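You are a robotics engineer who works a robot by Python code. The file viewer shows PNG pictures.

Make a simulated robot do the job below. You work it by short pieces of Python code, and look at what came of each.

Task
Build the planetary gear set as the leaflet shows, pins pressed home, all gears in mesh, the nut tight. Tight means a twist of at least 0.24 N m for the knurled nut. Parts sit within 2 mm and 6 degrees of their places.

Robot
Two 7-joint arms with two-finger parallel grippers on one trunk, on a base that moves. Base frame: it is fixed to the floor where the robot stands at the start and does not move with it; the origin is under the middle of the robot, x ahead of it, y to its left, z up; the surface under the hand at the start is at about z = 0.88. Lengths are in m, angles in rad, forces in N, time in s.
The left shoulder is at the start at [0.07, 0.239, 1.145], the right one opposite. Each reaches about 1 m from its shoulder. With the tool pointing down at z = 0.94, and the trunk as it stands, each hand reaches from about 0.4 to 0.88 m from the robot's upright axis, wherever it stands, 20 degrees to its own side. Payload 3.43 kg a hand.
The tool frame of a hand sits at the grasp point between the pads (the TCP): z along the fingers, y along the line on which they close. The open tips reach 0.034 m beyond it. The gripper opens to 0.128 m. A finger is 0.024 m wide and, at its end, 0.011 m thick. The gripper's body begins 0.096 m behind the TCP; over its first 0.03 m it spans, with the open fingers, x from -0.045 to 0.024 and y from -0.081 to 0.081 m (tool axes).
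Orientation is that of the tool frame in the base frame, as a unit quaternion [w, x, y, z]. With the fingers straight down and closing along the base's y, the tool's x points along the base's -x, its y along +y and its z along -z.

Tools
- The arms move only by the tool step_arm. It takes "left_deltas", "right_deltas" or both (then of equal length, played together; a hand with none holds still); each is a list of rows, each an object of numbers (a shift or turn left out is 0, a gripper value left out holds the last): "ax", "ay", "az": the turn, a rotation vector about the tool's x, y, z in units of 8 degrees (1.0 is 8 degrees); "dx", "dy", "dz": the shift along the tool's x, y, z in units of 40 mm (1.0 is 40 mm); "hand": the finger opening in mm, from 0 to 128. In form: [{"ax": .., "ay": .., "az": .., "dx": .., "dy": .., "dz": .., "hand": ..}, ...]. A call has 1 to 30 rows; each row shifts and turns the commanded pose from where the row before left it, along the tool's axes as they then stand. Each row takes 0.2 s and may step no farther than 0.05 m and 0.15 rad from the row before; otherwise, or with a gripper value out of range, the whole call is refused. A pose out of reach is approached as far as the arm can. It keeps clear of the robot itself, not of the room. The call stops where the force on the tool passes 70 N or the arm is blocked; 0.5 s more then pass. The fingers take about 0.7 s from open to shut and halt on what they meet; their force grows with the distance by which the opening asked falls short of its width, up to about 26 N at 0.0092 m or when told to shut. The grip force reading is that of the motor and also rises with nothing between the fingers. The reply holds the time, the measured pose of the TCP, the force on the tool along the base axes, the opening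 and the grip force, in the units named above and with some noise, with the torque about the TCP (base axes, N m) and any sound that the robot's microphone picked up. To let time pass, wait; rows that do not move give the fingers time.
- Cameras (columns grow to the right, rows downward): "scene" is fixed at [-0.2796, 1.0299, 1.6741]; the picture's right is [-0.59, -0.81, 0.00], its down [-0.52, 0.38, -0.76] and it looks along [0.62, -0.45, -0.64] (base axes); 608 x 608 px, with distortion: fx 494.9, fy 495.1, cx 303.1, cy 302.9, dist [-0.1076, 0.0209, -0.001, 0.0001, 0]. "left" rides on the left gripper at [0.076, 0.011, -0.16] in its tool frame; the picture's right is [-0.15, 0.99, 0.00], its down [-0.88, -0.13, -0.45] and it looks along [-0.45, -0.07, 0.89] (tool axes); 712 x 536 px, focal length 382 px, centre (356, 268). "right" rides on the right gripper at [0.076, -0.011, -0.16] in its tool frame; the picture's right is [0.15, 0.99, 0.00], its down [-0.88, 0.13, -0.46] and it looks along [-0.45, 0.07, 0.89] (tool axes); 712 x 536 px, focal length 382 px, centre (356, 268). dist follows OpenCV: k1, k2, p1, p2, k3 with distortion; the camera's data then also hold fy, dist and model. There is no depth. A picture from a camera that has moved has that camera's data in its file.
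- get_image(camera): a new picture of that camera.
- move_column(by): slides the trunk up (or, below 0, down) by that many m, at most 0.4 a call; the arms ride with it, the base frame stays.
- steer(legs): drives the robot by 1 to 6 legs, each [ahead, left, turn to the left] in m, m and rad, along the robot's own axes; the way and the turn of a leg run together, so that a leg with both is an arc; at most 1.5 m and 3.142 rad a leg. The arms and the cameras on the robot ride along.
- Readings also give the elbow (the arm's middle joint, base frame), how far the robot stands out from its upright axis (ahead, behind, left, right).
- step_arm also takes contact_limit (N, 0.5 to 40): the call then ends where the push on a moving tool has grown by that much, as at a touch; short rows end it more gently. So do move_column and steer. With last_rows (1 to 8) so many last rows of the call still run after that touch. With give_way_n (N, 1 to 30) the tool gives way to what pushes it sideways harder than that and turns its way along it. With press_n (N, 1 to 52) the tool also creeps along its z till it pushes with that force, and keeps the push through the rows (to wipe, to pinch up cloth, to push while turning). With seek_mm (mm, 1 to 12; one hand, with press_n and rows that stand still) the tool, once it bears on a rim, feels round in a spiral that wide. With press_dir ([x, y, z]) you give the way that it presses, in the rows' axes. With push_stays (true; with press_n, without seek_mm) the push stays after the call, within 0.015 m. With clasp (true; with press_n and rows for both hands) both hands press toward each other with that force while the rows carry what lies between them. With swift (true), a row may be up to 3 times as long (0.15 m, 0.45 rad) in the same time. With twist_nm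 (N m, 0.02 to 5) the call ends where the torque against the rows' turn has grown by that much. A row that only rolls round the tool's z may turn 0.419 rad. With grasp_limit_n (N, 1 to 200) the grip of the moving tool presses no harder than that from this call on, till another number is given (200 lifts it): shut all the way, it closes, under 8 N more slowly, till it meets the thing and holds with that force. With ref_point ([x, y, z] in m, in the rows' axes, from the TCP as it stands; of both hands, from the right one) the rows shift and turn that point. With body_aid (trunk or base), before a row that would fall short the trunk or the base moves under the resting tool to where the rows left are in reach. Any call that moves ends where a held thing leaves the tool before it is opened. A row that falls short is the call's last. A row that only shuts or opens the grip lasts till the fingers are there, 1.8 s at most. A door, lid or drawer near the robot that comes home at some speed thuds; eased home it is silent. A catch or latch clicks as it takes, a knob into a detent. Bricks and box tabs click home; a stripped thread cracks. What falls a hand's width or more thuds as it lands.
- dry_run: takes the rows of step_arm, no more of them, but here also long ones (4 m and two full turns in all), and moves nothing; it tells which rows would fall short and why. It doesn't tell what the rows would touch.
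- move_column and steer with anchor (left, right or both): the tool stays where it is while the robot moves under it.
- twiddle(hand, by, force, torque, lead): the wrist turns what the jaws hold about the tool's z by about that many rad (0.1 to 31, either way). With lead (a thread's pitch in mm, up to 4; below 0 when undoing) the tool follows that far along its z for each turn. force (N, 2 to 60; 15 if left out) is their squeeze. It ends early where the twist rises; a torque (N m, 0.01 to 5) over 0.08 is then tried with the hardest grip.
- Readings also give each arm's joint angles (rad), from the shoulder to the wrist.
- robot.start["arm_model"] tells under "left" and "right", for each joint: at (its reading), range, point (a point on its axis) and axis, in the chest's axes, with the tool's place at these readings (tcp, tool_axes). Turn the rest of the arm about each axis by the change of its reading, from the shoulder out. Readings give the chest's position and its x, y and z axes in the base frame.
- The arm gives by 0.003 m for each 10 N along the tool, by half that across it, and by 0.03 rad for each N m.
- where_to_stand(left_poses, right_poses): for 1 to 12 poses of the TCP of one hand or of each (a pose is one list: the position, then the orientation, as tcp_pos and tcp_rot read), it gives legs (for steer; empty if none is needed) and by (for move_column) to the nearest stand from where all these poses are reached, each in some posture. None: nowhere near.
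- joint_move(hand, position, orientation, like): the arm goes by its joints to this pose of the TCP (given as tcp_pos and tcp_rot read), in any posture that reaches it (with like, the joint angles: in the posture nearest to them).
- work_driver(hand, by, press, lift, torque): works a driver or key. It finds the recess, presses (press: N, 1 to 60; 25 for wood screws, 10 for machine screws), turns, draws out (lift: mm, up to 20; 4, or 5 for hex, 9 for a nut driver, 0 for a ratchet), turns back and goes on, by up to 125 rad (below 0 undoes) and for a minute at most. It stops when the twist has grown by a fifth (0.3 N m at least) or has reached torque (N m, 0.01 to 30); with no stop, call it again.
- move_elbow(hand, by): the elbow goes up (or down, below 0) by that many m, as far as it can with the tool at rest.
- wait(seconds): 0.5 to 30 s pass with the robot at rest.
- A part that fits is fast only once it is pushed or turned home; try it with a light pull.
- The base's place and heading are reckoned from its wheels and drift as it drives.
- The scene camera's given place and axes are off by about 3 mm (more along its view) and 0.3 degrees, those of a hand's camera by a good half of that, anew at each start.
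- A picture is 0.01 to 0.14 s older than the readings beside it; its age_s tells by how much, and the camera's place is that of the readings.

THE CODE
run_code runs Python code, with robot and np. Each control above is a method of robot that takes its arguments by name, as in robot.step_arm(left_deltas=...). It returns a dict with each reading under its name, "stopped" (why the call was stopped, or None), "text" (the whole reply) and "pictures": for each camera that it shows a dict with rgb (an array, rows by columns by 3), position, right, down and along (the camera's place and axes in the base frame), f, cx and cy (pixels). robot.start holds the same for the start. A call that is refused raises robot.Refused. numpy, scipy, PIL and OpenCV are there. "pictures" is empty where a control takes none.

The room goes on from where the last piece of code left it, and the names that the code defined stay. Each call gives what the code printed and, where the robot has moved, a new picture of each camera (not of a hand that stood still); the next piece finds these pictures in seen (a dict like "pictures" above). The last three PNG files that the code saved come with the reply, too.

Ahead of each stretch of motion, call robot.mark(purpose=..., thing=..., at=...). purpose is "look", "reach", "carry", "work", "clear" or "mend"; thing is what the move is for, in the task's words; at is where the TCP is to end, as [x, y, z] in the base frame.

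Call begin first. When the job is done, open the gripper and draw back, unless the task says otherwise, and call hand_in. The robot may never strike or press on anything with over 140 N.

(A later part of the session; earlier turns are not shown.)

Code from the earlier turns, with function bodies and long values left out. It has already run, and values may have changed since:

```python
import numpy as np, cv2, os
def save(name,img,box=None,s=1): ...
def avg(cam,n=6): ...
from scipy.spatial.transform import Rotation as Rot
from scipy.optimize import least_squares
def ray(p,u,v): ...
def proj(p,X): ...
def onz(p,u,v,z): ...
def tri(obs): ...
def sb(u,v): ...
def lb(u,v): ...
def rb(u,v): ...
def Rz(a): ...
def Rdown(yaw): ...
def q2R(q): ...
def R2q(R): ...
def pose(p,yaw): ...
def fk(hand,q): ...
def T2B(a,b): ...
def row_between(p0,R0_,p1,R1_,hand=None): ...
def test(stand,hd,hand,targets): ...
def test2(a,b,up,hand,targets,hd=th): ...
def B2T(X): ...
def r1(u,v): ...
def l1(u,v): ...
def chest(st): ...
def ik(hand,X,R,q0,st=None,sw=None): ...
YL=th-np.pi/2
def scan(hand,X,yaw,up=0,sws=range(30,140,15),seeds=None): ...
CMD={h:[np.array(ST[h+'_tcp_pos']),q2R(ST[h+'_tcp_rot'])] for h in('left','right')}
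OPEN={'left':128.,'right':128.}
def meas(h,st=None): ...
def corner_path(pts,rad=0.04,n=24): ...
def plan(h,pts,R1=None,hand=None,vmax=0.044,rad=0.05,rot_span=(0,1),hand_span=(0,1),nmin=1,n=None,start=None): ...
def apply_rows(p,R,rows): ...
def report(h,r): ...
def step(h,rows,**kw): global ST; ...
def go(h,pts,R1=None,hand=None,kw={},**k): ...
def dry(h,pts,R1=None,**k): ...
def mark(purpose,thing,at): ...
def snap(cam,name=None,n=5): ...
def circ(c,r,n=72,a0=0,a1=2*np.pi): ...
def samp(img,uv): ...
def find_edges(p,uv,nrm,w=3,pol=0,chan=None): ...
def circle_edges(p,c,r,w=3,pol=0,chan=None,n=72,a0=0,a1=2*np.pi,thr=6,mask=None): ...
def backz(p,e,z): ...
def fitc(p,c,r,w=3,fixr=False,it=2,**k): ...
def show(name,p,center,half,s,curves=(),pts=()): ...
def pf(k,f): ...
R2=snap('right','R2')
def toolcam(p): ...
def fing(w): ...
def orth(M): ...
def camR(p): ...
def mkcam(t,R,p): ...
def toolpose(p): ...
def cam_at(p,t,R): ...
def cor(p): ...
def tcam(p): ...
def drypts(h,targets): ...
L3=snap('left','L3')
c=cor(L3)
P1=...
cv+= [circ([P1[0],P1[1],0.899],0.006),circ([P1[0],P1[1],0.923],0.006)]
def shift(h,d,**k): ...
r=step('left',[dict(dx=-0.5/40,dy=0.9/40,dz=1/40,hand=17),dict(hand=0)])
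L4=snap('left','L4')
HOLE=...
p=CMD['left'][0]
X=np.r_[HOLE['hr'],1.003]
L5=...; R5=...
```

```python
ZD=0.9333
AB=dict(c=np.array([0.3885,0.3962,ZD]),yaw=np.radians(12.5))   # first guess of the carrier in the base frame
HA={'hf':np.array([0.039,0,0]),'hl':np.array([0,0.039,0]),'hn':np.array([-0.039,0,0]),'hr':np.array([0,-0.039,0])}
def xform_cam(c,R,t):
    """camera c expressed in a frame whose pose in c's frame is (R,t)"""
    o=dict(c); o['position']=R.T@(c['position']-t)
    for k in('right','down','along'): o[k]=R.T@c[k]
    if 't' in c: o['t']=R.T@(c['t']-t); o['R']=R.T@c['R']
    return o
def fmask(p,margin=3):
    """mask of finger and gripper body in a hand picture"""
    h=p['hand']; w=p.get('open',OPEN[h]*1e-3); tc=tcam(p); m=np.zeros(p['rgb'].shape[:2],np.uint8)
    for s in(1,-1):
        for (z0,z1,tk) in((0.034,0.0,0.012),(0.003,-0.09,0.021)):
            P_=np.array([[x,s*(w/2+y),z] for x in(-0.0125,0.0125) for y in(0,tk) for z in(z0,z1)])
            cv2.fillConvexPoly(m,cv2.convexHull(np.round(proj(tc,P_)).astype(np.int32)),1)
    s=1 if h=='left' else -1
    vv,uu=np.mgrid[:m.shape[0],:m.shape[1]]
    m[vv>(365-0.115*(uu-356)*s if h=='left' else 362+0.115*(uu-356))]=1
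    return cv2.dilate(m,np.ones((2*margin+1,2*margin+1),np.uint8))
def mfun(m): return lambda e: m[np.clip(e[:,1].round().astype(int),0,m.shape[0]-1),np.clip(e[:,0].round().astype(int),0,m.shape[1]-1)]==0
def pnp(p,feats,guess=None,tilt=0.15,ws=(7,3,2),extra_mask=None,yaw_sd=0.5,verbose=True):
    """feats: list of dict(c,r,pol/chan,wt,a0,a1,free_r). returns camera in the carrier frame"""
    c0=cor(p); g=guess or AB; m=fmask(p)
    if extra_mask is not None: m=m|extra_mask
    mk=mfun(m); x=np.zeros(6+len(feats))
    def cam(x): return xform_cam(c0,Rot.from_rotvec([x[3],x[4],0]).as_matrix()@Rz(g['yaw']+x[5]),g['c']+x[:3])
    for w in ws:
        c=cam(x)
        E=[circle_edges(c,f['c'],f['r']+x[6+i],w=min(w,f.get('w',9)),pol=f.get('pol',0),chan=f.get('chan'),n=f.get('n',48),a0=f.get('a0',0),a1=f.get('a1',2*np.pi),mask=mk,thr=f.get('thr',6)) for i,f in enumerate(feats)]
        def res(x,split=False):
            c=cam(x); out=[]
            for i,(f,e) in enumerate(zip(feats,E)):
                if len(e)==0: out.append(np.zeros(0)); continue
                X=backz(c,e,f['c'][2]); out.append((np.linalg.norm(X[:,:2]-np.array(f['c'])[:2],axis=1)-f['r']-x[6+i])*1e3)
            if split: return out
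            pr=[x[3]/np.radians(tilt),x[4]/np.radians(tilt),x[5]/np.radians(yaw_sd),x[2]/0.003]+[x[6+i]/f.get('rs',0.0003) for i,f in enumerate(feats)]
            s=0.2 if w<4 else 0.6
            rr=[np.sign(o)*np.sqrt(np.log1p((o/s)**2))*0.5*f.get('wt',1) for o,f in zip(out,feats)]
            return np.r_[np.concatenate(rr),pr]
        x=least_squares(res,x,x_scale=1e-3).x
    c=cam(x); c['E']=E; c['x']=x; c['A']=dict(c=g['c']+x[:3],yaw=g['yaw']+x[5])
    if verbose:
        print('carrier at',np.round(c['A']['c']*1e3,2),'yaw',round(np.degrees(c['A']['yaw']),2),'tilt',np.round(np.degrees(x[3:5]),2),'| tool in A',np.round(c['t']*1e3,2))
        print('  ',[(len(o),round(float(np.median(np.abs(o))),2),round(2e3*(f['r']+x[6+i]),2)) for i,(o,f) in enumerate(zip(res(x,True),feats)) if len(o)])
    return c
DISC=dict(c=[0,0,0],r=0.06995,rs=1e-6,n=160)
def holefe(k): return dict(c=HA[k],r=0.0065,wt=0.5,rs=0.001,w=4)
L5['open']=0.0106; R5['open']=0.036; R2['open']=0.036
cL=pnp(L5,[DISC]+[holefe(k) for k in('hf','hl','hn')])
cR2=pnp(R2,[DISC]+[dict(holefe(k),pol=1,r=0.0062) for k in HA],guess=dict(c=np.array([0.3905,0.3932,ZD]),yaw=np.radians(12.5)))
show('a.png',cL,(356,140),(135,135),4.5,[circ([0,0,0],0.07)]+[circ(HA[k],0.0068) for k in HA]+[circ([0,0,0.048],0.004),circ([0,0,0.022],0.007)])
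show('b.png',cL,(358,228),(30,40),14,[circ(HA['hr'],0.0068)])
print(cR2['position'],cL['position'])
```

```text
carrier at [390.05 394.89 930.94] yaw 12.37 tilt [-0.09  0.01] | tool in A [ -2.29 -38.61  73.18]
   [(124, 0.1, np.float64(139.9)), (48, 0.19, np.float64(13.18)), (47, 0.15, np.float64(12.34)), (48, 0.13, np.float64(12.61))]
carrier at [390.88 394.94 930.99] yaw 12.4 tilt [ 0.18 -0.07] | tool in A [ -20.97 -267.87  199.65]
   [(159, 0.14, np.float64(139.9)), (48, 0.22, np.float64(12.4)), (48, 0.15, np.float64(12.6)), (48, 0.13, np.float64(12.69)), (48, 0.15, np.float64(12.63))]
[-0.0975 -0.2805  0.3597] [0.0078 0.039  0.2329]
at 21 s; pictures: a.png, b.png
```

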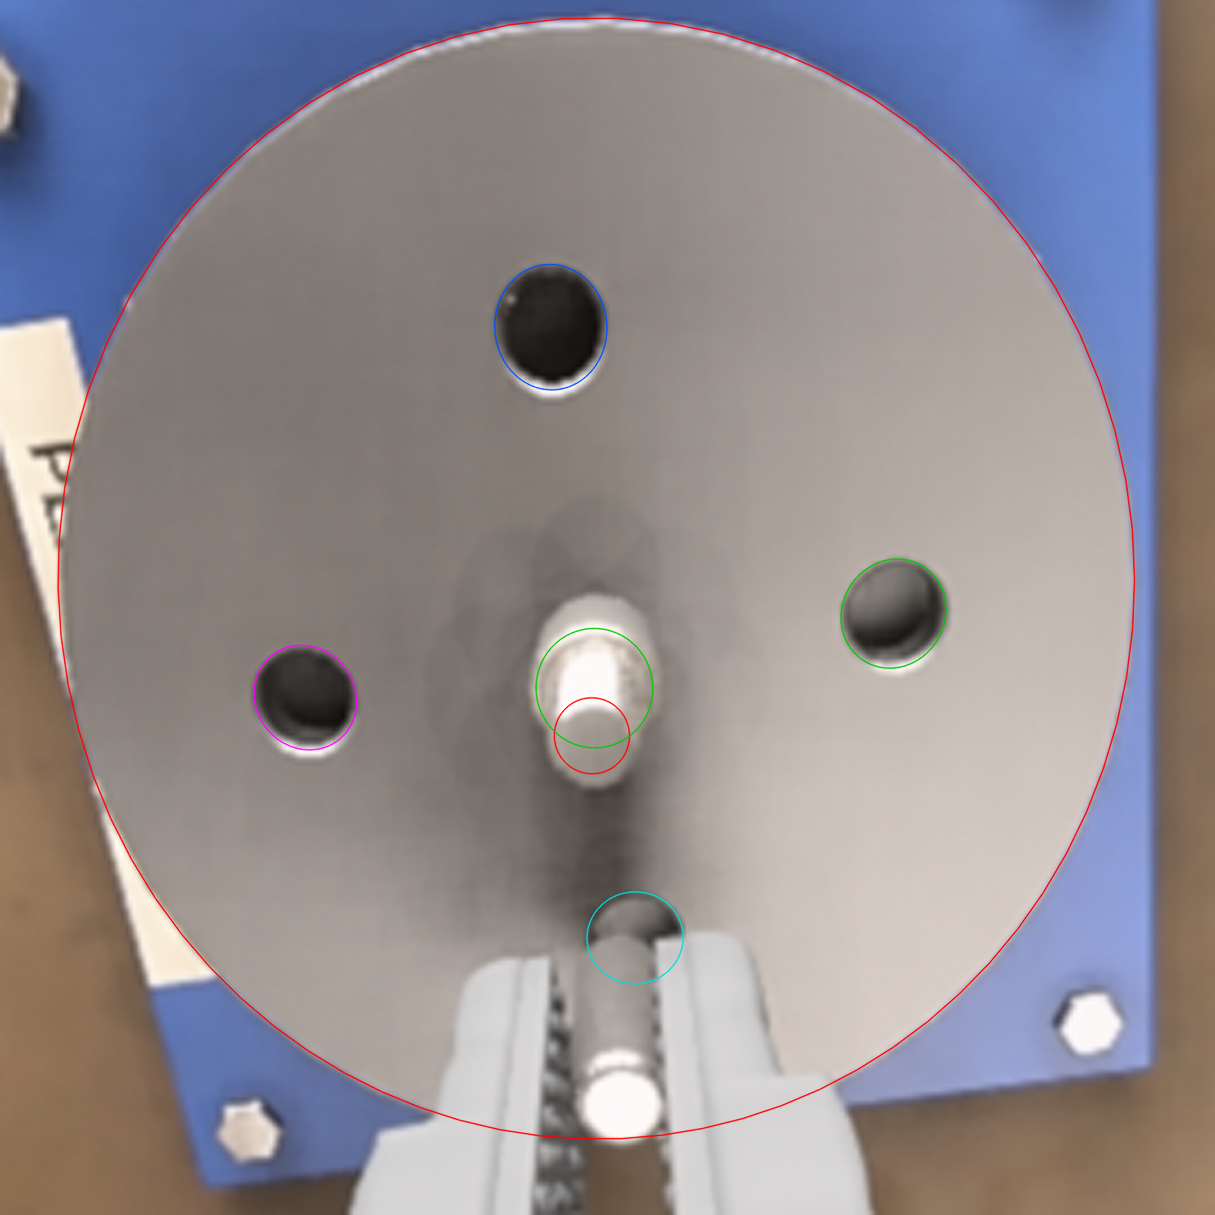

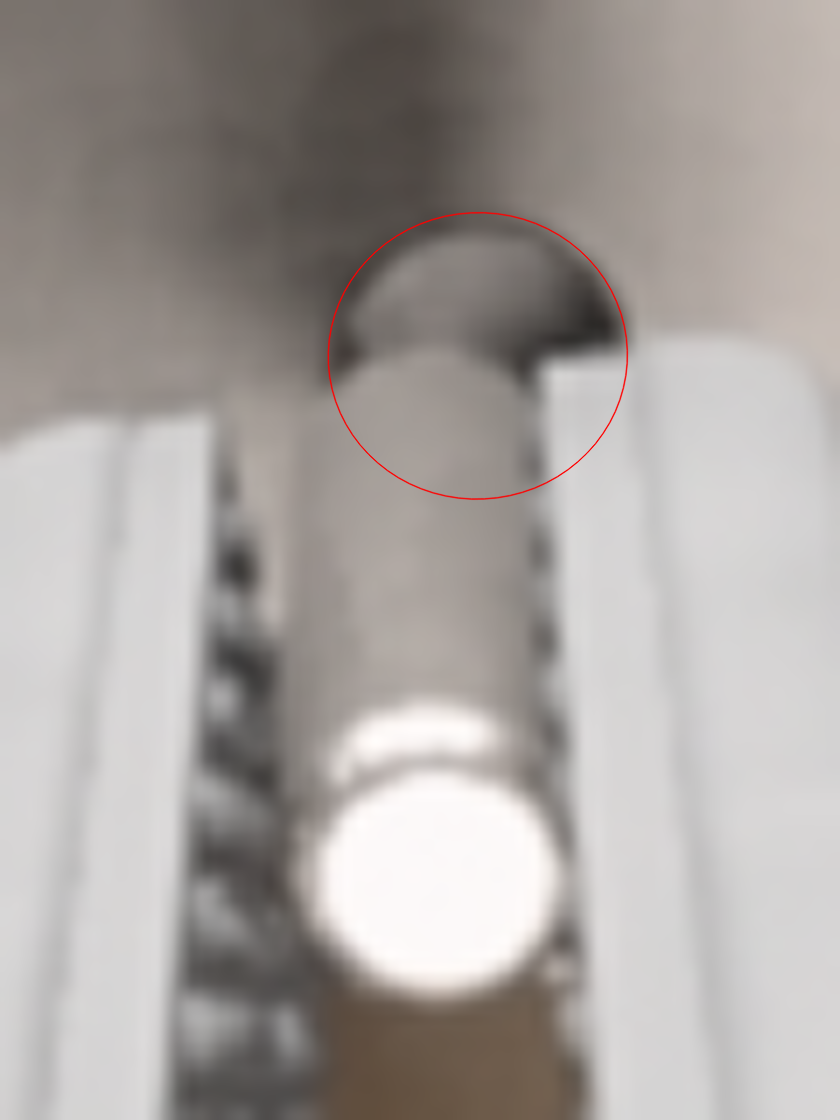

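```python
cR5=pnp(R5,[dict(DISC,a0=np.radians(95),a1=np.radians(385))]+[dict(holefe('hn'),pol=1,r=0.0062)],guess=cR2['A'],tilt=0.15,yaw_sd=0.1)
def pin_top(p,zt=0.0165):
    tc=tcam(p); 
    # flip so that fitc (z-planes) works in tool frame
    f=fitc(tc,[0,0,zt],0.0048,w=4,pol=-1); return f
f=pin_top(L5); pf('top in tool',f); f4=pin_top(dict(L4)); pf('top in tool at grasp',f4)
def T2A(c,P_): return (c['R']@np.atleast_2d(P_).T).T+c['t']
x0,y0=f['c'][:2]
def pin_curves(c,x0,y0,zt,Ln):
    return [T2A(c,circ([x0,y0,z],r_)) for z,r_ in((zt,0.00475),(zt+0.003,0.006),(zt+Ln-0.003,0.006),(zt+Ln,0.00475))]
cv=pin_curves(cL,x0,y0,0.0165,0.042)
show('a.png',cL,(358,228),(30,40),14,cv)
show('b.png',cR5,(598,228),(35,30),16,cv+[circ(HA['hr'],0.0068)])
print(T2A(cL,[x0,y0,0.0165+0.042]))
```

```text
carrier at [390.58 395.15 931.39] yaw 12.38 tilt [ 0.18 -0.03] | tool in A [ -20.84 -268.74  199.54]
   [(160, 0.13, np.float64(139.9)), (48, 0.12, np.float64(12.78))]
top in tool c=[-0.94  0.14 16.5 ] d=8.71 n=69 rms=0.11
top in tool at grasp c=[-1.    0.17 16.5 ] d=8.92 n=68 rms=0.11
[[-0.0023 -0.0393  0.0147]]
at 21 s; pictures: a.png, b.png
```

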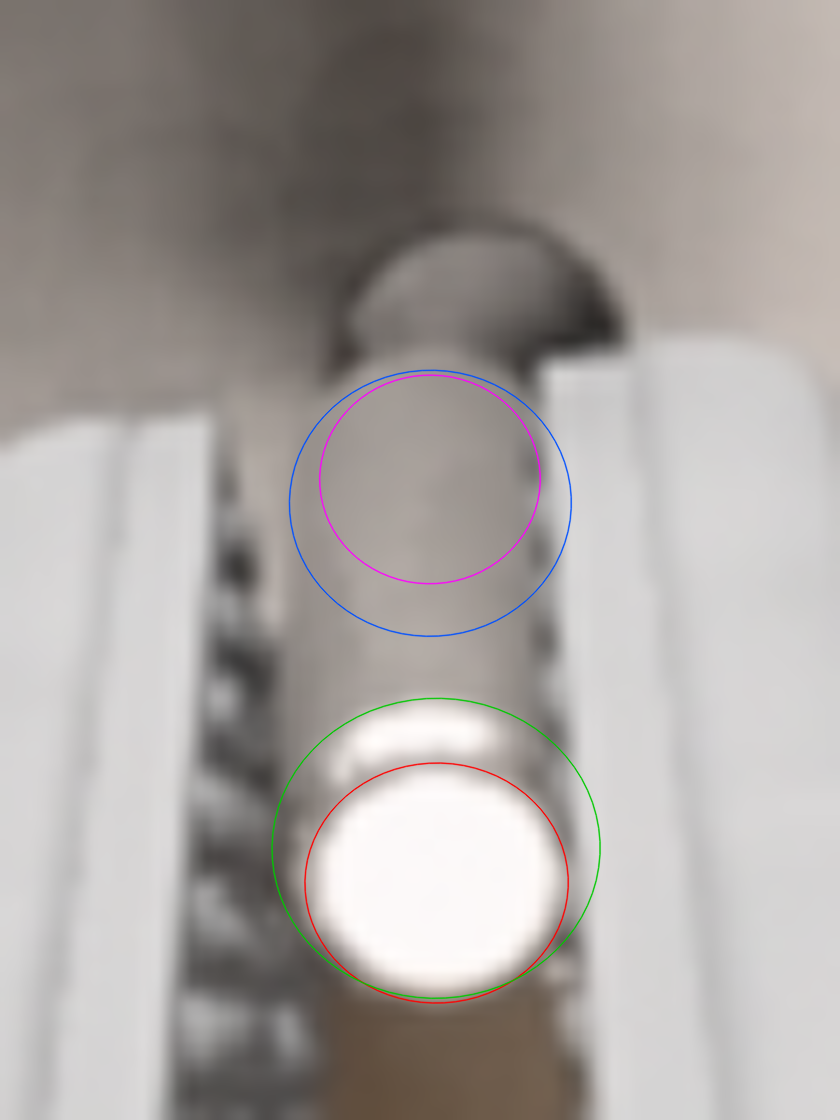

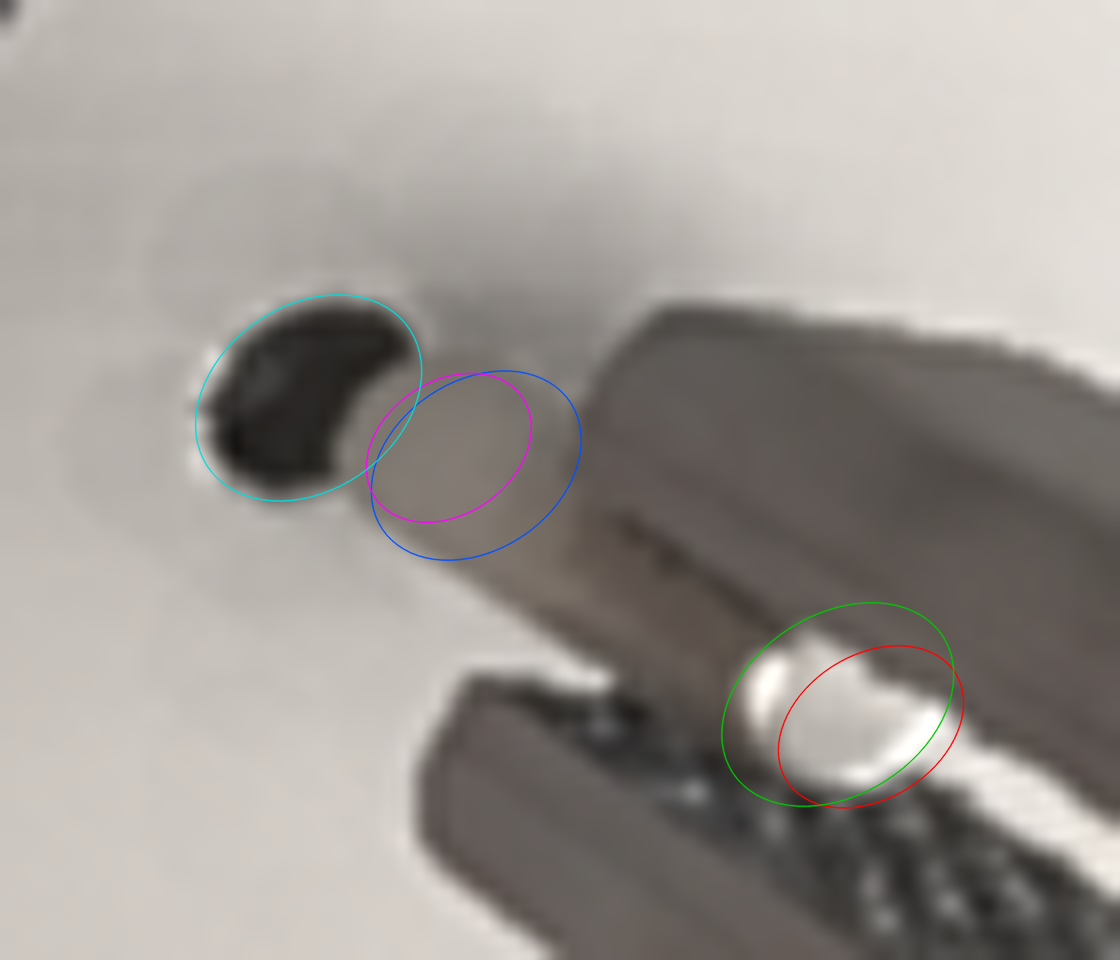

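```python
YA=np.radians(12.4)
def A2B(d): return Rz(YA)@np.array(d,float)
def rel(h,d,n=3,hand=None,kw={},R1=None):
    return go(h,[CMD[h][0]+np.array(d)],R1=R1,hand=hand,n=n,kw=kw)
AB=dict(c=np.array([0.3902,0.3950,0.9312]),yaw=YA)
mark('carry','pin',CMD['left'][0]+A2B([0.0023,0.0003,-0.009]))
rel('left',A2B([0.0023,0.0003,-0.009]),n=3)
L6=snap('left','L6'); L6['open']=0.0106; R6=snap('right','R6')
cL=pnp(L6,[DISC]+[holefe(k) for k in('hf','hl','hn')])
print(T2A(cL,[x0,y0,0.0618]))
cv=pin_curves(cL,x0,y0,0.0168,0.045)
show('a.png',cL,(358,228),(30,40),14,cv+[circ(HA['hr'],0.0068)])
cR5['rgb']=R6['rgb']
show('b.png',cR5,(590,228),(35,30),16,cv+[circ(HA['hr'],0.0068)])
```

```text
t=21.6 left stopped=None pos=[0.3976 0.3588 0.995 ] err_mm=[-1.38 -0.19  1.  ] rot_err_deg=[0.3  0.2  0.21] F=[-0.4, 0.0, -0.2] T=[-0.02, -0.01, -0.03] open=0.0106 grip=25.8
   | left joints allow a turn about the tool's z of: [3.142, -3.665]
carrier at [389.7  395.39 930.88] yaw 12.32 tilt [-0.1 -0. ] | tool in A [  0.41 -37.8   64.04]
   [(128, 0.09, np.float64(139.9)), (48, 0.26, np.float64(13.23)), (46, 0.24, np.float64(12.35)), (48, 0.12, np.float64(12.56))]
[[ 0.0005 -0.0384  0.0022]]
at 22 s; pictures: scene, left, a.png, b.png
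```

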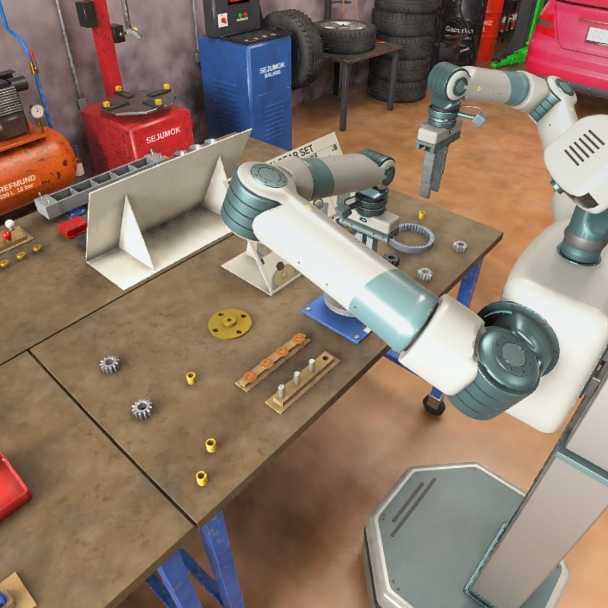

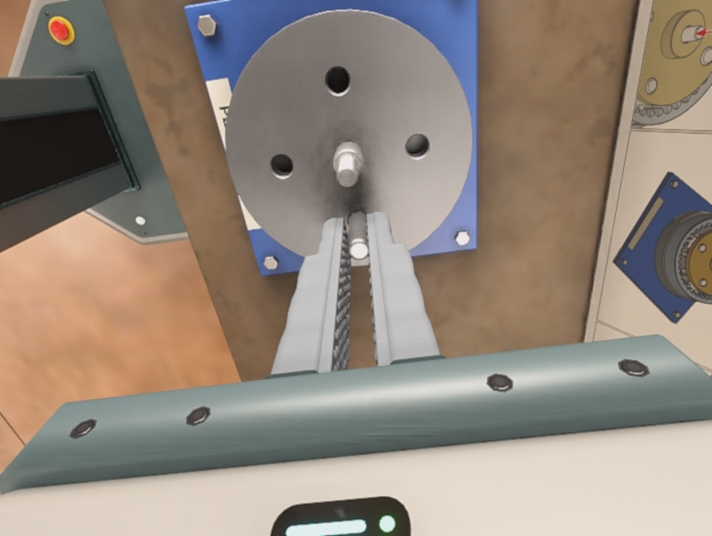

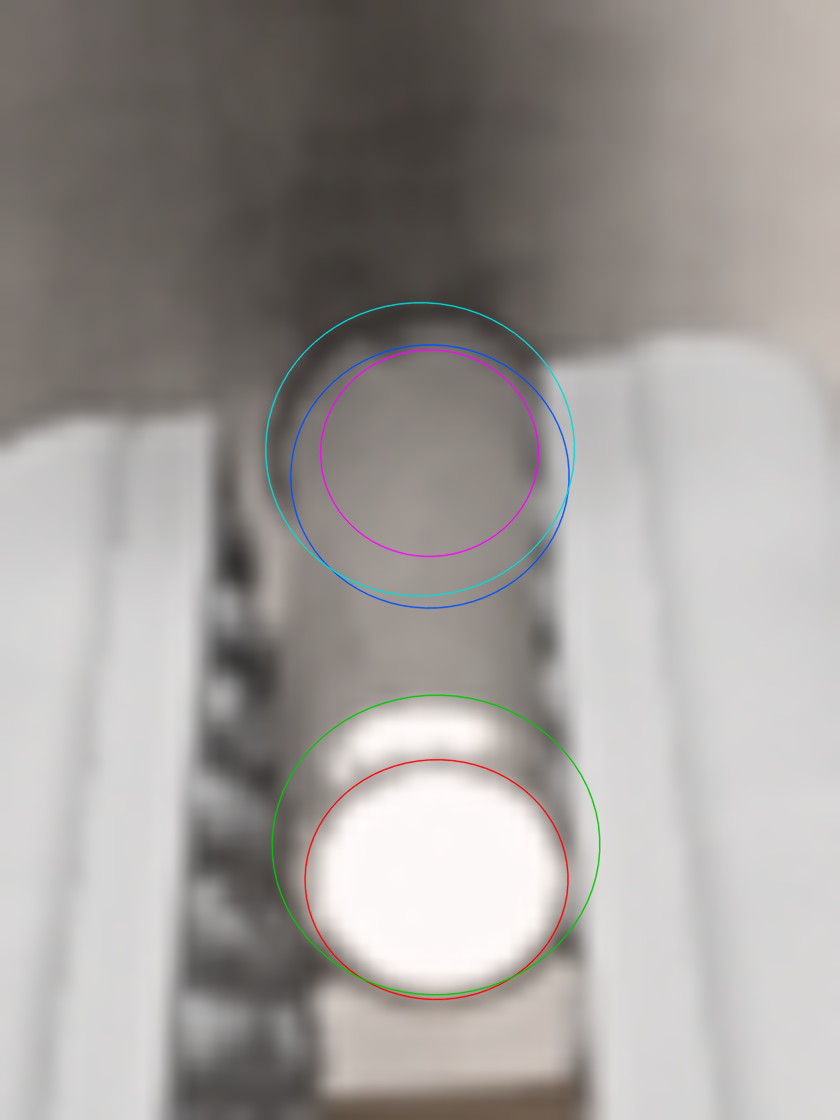

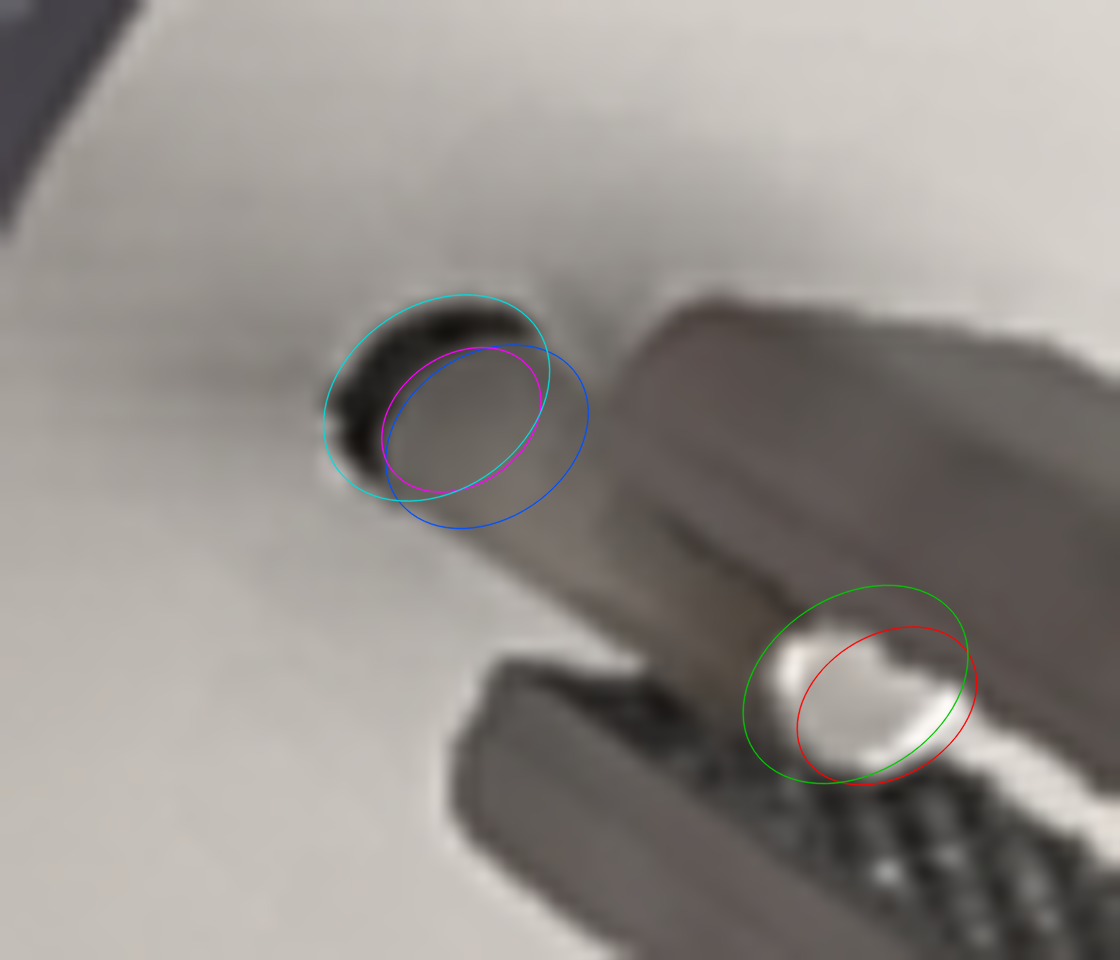

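```python
def brow(h,d,hand=None):
    """a row for a shift d given in base axes"""
    v=CMD[h][1].T@np.array(d,float)/0.04; r=dict(dx=float(v[0]),dy=float(v[1]),dz=float(v[2]))
    if hand is not None: r['hand']=float(hand)
    return r
def resync(h): 
    CMD[h][0]=meas(h)[0].copy()
mark('work','pin',CMD['left'][0]+[0,0,-0.017])
rows=[brow('left',A2B([-0.0004,-0.0006,-0.001]))]+[brow('left',[0,0,-0.002])]*9
r=step('left',rows,contact_limit=8)
L7=snap('left','L7'); L7['open']=0.0106; R7=snap('right','R7')
cL=pnp(L7,[DISC]+[holefe(k) for k in('hf','hl','hn')]); pf('top',pin_top(L7))
cR5['rgb']=R7['rgb']; cv=pin_curves(cL,x0,y0,0.0168,0.045)
show('b.png',cR5,(590,228),(35,30),16,cv+[circ(HA['hr'],0.0068)])
```

```text
t=23.9 left stopped=stopped in row 9 (left hand): the force on the tool changed by as much as was asked; the commanded pose now lies on the row's line, as far along as the tool got pos=[0.3991 0.3593 0.9851] err_mm=[ 0.38  0.99 10.1 ] rot_err_deg=[0.13 0.34 0.21] F=[-1.4, -0.6, -1.5] T=[-0.01, 0.11, -0.05] open=0.0106 grip=26.3
   | left joints allow a turn about the tool's z of: [3.142, -3.665]
   | stopped in row 9 (left hand): the force on the tool changed by as much as was asked; the commanded pose now lies on the row's line, as far along as the tool got
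carrier at [389.85 395.41 931.53] yaw 12.36 tilt [-0.11  0.01] | tool in A [  0.69 -38.17  52.97]
   [(129, 0.1, np.float64(139.9)), (48, 0.23, np.float64(13.17)), (48, 0.21, np.float64(12.26)), (48, 0.12, np.float64(12.58))]
top c=[-0.84  0.15 16.5 ] d=8.68 n=70 rms=0.14
at 24 s; pictures: scene, left, b.png
```

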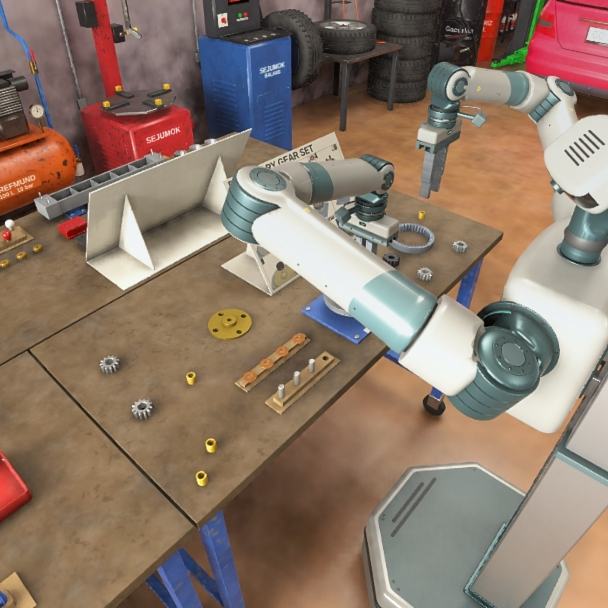

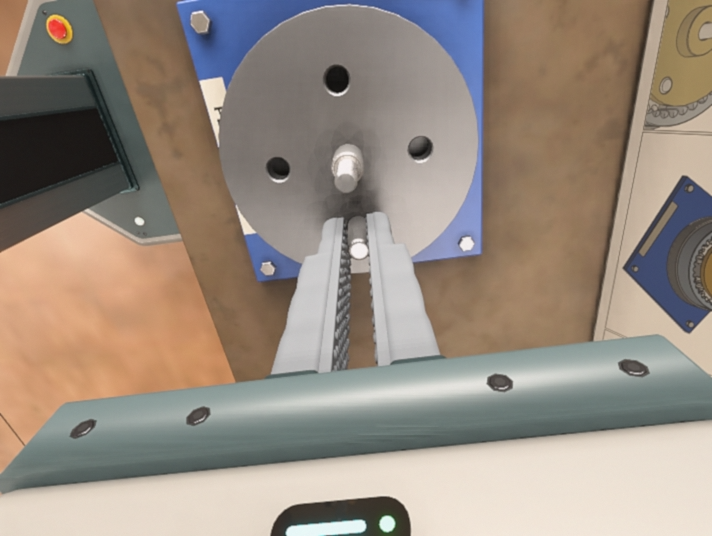

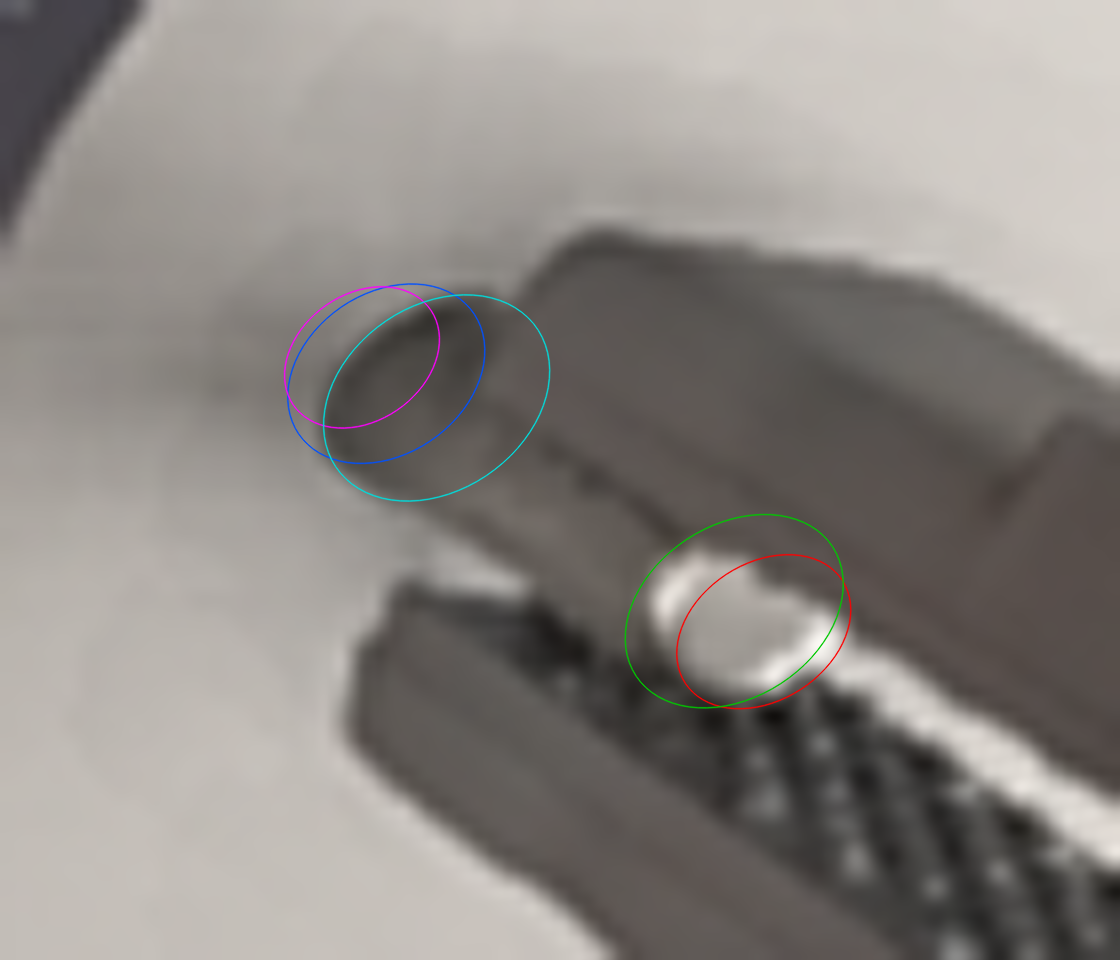

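```python
resync('left')
mark('work','pin',CMD['left'][0]+[0,0,-0.006])
r=step('left',[dict(dz=0)]*8,press_n=35)
L8=snap('left','L8'); L8['open']=0.0106; R8=snap('right','R8')
cL=pnp(L8,[DISC]+[holefe(k) for k in('hf','hl','hn')]); pf('top',pin_top(L8))
cR5['rgb']=R8['rgb']; cv=pin_curves(cL,x0,y0,0.0168,0.045)
show('b.png',cR5,(590,228),(35,30),16,cv+[circ(HA['hr'],0.0068)])
```

```text
t=25.9 left stopped=None pos=[0.3993 0.3573 0.9652] err_mm=[  0.2  -2.  -19.9] rot_err_deg=[0.   0.   0.12] F=[-4.1, 0.5, 24.2] T=[0.1, 0.19, 0.0] open=0.0107 grip=25.7
   | left joints allow a turn about the tool's z of: [3.142, -3.665]
   | heard: snap
carrier at [390.6  394.99 930.13] yaw 12.48 tilt [-0.13 -0.  ] | tool in A [  0.22 -37.95  34.99]
   [(121, 0.07, np.float64(139.9)), (48, 0.2, np.float64(12.77)), (48, 0.29, np.float64(12.46)), (48, 0.14, np.float64(12.44))]
top c=[ 2.11 -0.57 16.5 ] d=10.04 n=34 rms=0.19
at 26 s; pictures: scene, left, b.png
```

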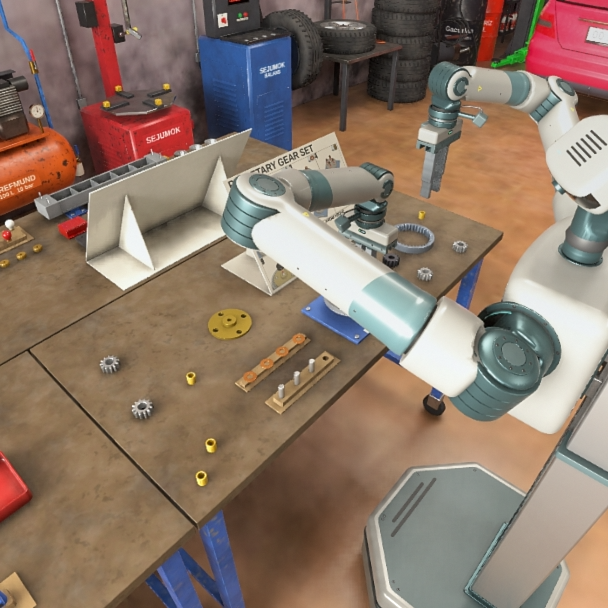

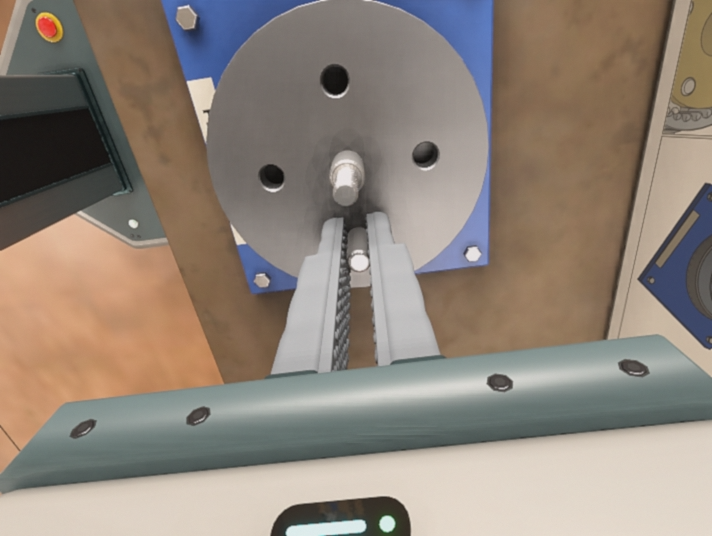

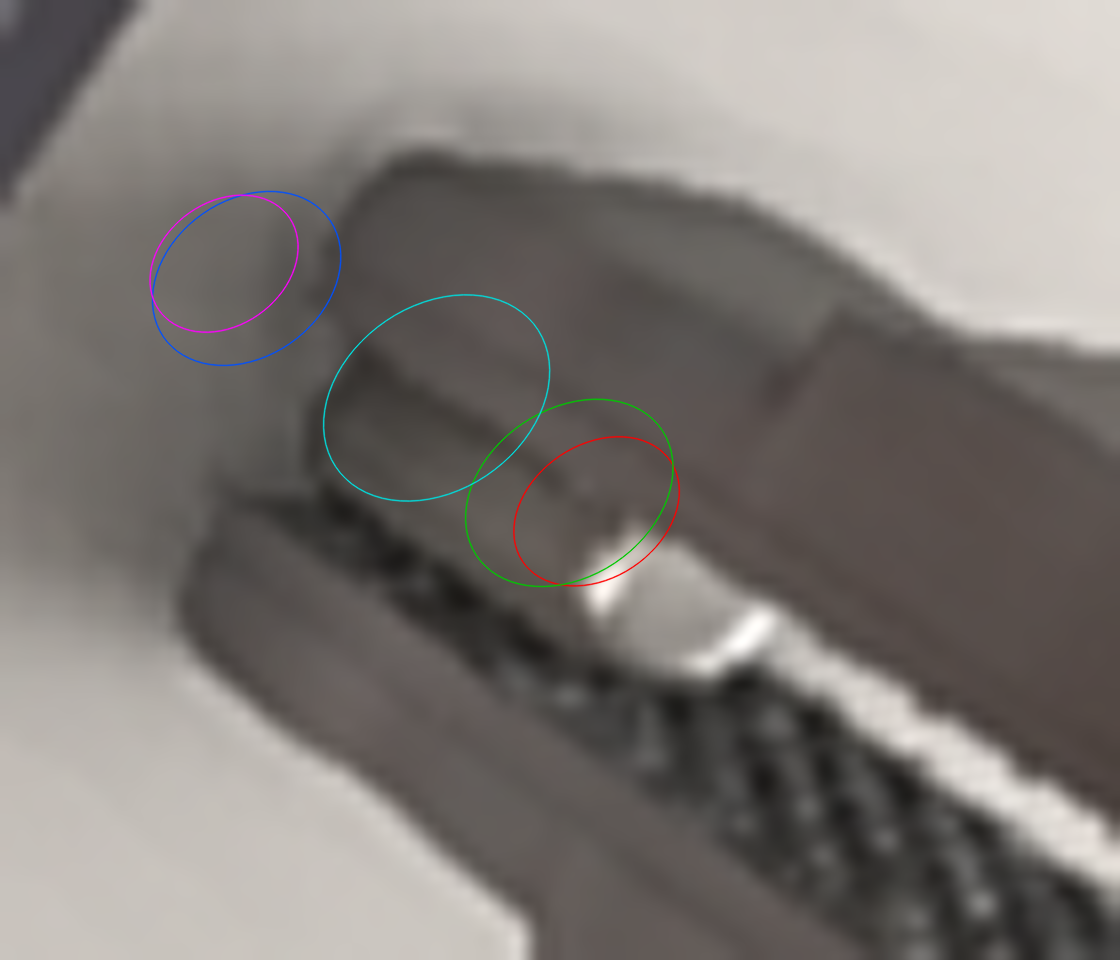

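```python
def top_height(c,xy,r=0.0044,zs=np.arange(0.024,0.040,0.002)):
    """height at which the fitted top face lies on the axis xy"""
    best=None
    for z in zs:
        f=fitc(c,[xy[0],xy[1],z],r,w=3,pol=-1)
        if f and f['n']>45 and abs(f['r']-r)<0.0006 and (best is None or f['n']-f['rms']*50>best['n']-best['rms']*50): best=f
    if best is None: return None
    o=c['position']; d=best['c']-o; k=((np.array(xy[:2])-o[:2])@d[:2])/(d[:2]@d[:2]); X=o+k*d
    return np.round(X*1e3,2),round(best['r']*2e3,2),best['n']
print(top_height(cL,HA['hr']))
r=robot.wait(seconds=0.5); ST=r; report('left',r)
```

```text
(array([  0.45, -39.05,  31.45]), np.float64(8.43), 72)
t=26.4 left stopped=None pos=[0.3993 0.3573 0.9652] err_mm=[  0.2  -2.  -19.9] rot_err_deg=[0.   0.   0.12] F=[-4.1, 0.9, 25.7] T=[0.0, 0.11, -0.04] open=0.0107 grip=25.9
at 26 s; pictures: scene
```

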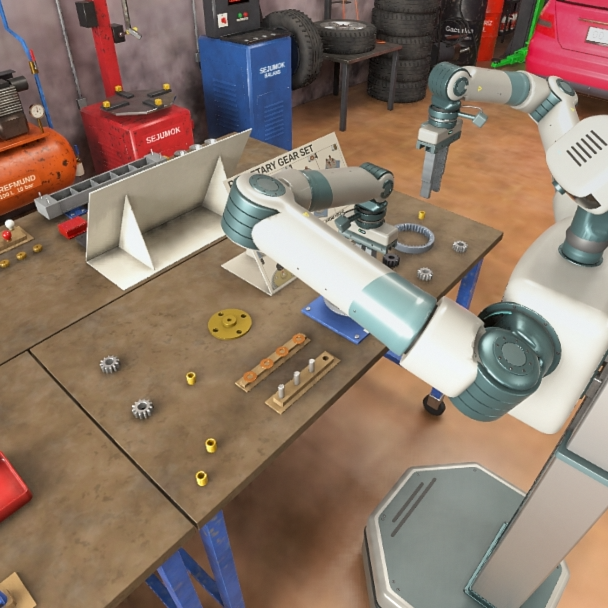

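```python
resync('left')
mark('work','pin',CMD['left'][0]+[0,0,0.002])
r=step('left',[brow('left',[0,0,0.002])]*2)
```

```text
t=26.9 left stopped=None pos=[0.3993 0.3573 0.9652] err_mm=[ 0.  0. -4.] rot_err_deg=[0.   0.   0.12] F=[-2.6, -0.3, 16.7] T=[-0.08, 0.11, 0.0] open=0.0107 grip=25.9
   | left joints allow a turn about the tool's z of: [3.142, -3.665]
at 27 s; pictures: scene
```

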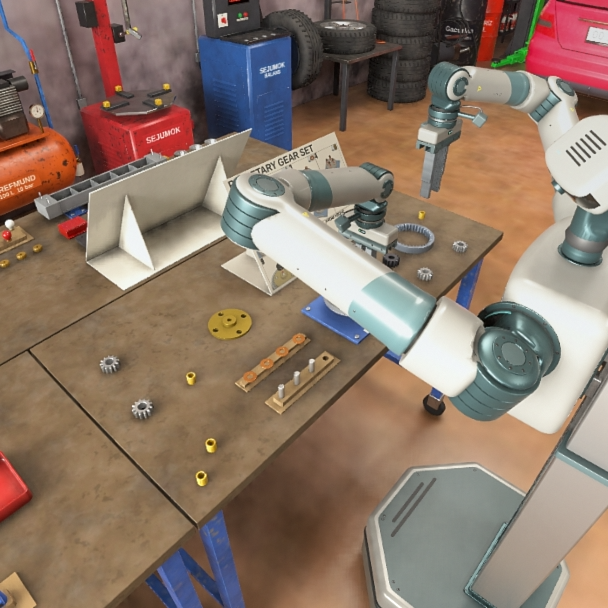

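```python
r=step('left',[brow('left',[0,0,0.003])]*3+[dict(dz=0)]*2)
L9=snap('left','L9'); L9['open']=0.0106
cL=pnp(L9,[DISC]+[holefe(k) for k in('hf','hl','hn')]); print(top_height(cL,HA['hr']))
```

```text
t=28.0 left stopped=None pos=[0.3995 0.3573 0.9653] err_mm=[  0.2   0.  -12.9] rot_err_deg=[-0.04  0.32  0.21] F=[-2.7, -2.6, -4.7] T=[-0.1, 0.07, 0.03] open=0.0106 grip=26.0
   | left joints allow a turn about the tool's z of: [3.142, -3.665]
carrier at [390.37 394.55 930.17] yaw 12.54 tilt [-0.14 -0.  ] | tool in A [  0.45 -37.98  35.14]
   [(117, 0.09, np.float64(139.9)), (48, 0.19, np.float64(12.83)), (48, 0.25, np.float64(13.08)), (48, 0.19, np.float64(12.47))]
(array([  0.62, -39.08,  31.59]), np.float64(8.54), 72)
at 28 s; pictures: scene
```

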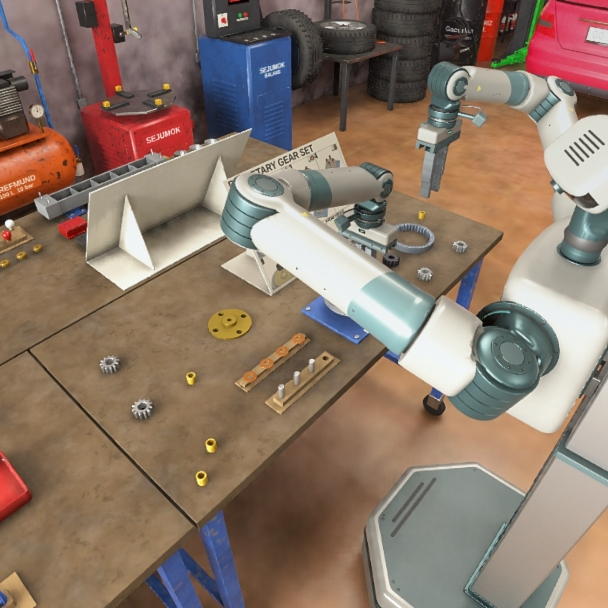

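```python
CMD['left'][0]=meas('left')[0]+[0,0,0.002]
PIN={2:np.array([0.2782,0.6028]),3:np.array([0.2683,0.6475]),4:np.array([0.2584,0.6924])}
def leave_and_go(h,X,open1,zc,hand2=None,n=None,R1=None,rad=0.04,pre=0.045,purpose='reach',thing='',vmax=0.044,rot_span=(0.12,0.85),lift=0.025):
    """open, rise, cross at height zc and come down on X, in one flowing call"""
    p=CMD[h][0].copy(); X=np.array(X,float)
    o=OPEN[h]; OPEN[h]=open1
    rows,_=plan(h,[[p[0],p[1],p[2]+lift],[p[0],p[1],zc],[X[0],X[1],max(zc-0.02,X[2]+pre)],X] if False else [[p[0],p[1],zc],[X[0],X[1],max(X[2]+pre,zc-0.03)],X],R1=R1,hand=hand2,rad=rad,n=n,vmax=vmax,rot_span=rot_span,hand_span=(0.25,0.7))
    OPEN[h]=o
    mark('clear',thing,p); step(h,[dict(hand=open1)])
    mark(purpose,thing,X); return step(h,rows)
X=np.r_[PIN[2],0.9425]
leave_and_go('left',X,24,1.04,thing='pin',n=14)
L10=snap('left','L10'); c=cor(L10); print(c['t'])
pf('top',pin_top(L10))
show('a.png',L10,(356,200),(120,110),4)
```

```text
t=29.4 left stopped=None pos=[0.3998 0.3577 0.9657] err_mm=[ 0.3  0.4 -1.6] rot_err_deg=[0.04 0.41 0.21] F=[0.2, -0.5, 0.0] T=[0.02, 0.01, 0.0] open=0.0246 grip=0.1
   | left joints allow a turn about the tool's z of: [3.142, -3.665]
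t=33.5 left stopped=None pos=[0.276  0.6048 0.9432] err_mm=[-2.2  2.   0.7] rot_err_deg=[-0.04  0.32  0.21] F=[-0.6, 0.2, -0.5] T=[0.01, 0.02, 0.01] open=0.0246 grip=0.1
   | left joints allow a turn about the tool's z of: [2.793, -3.142]
[0.2767 0.6047 0.9425]
top c=[-1.08  1.01 16.5 ] d=11.14 n=51 rms=0.19
at 34 s; pictures: scene, left, a.png
```

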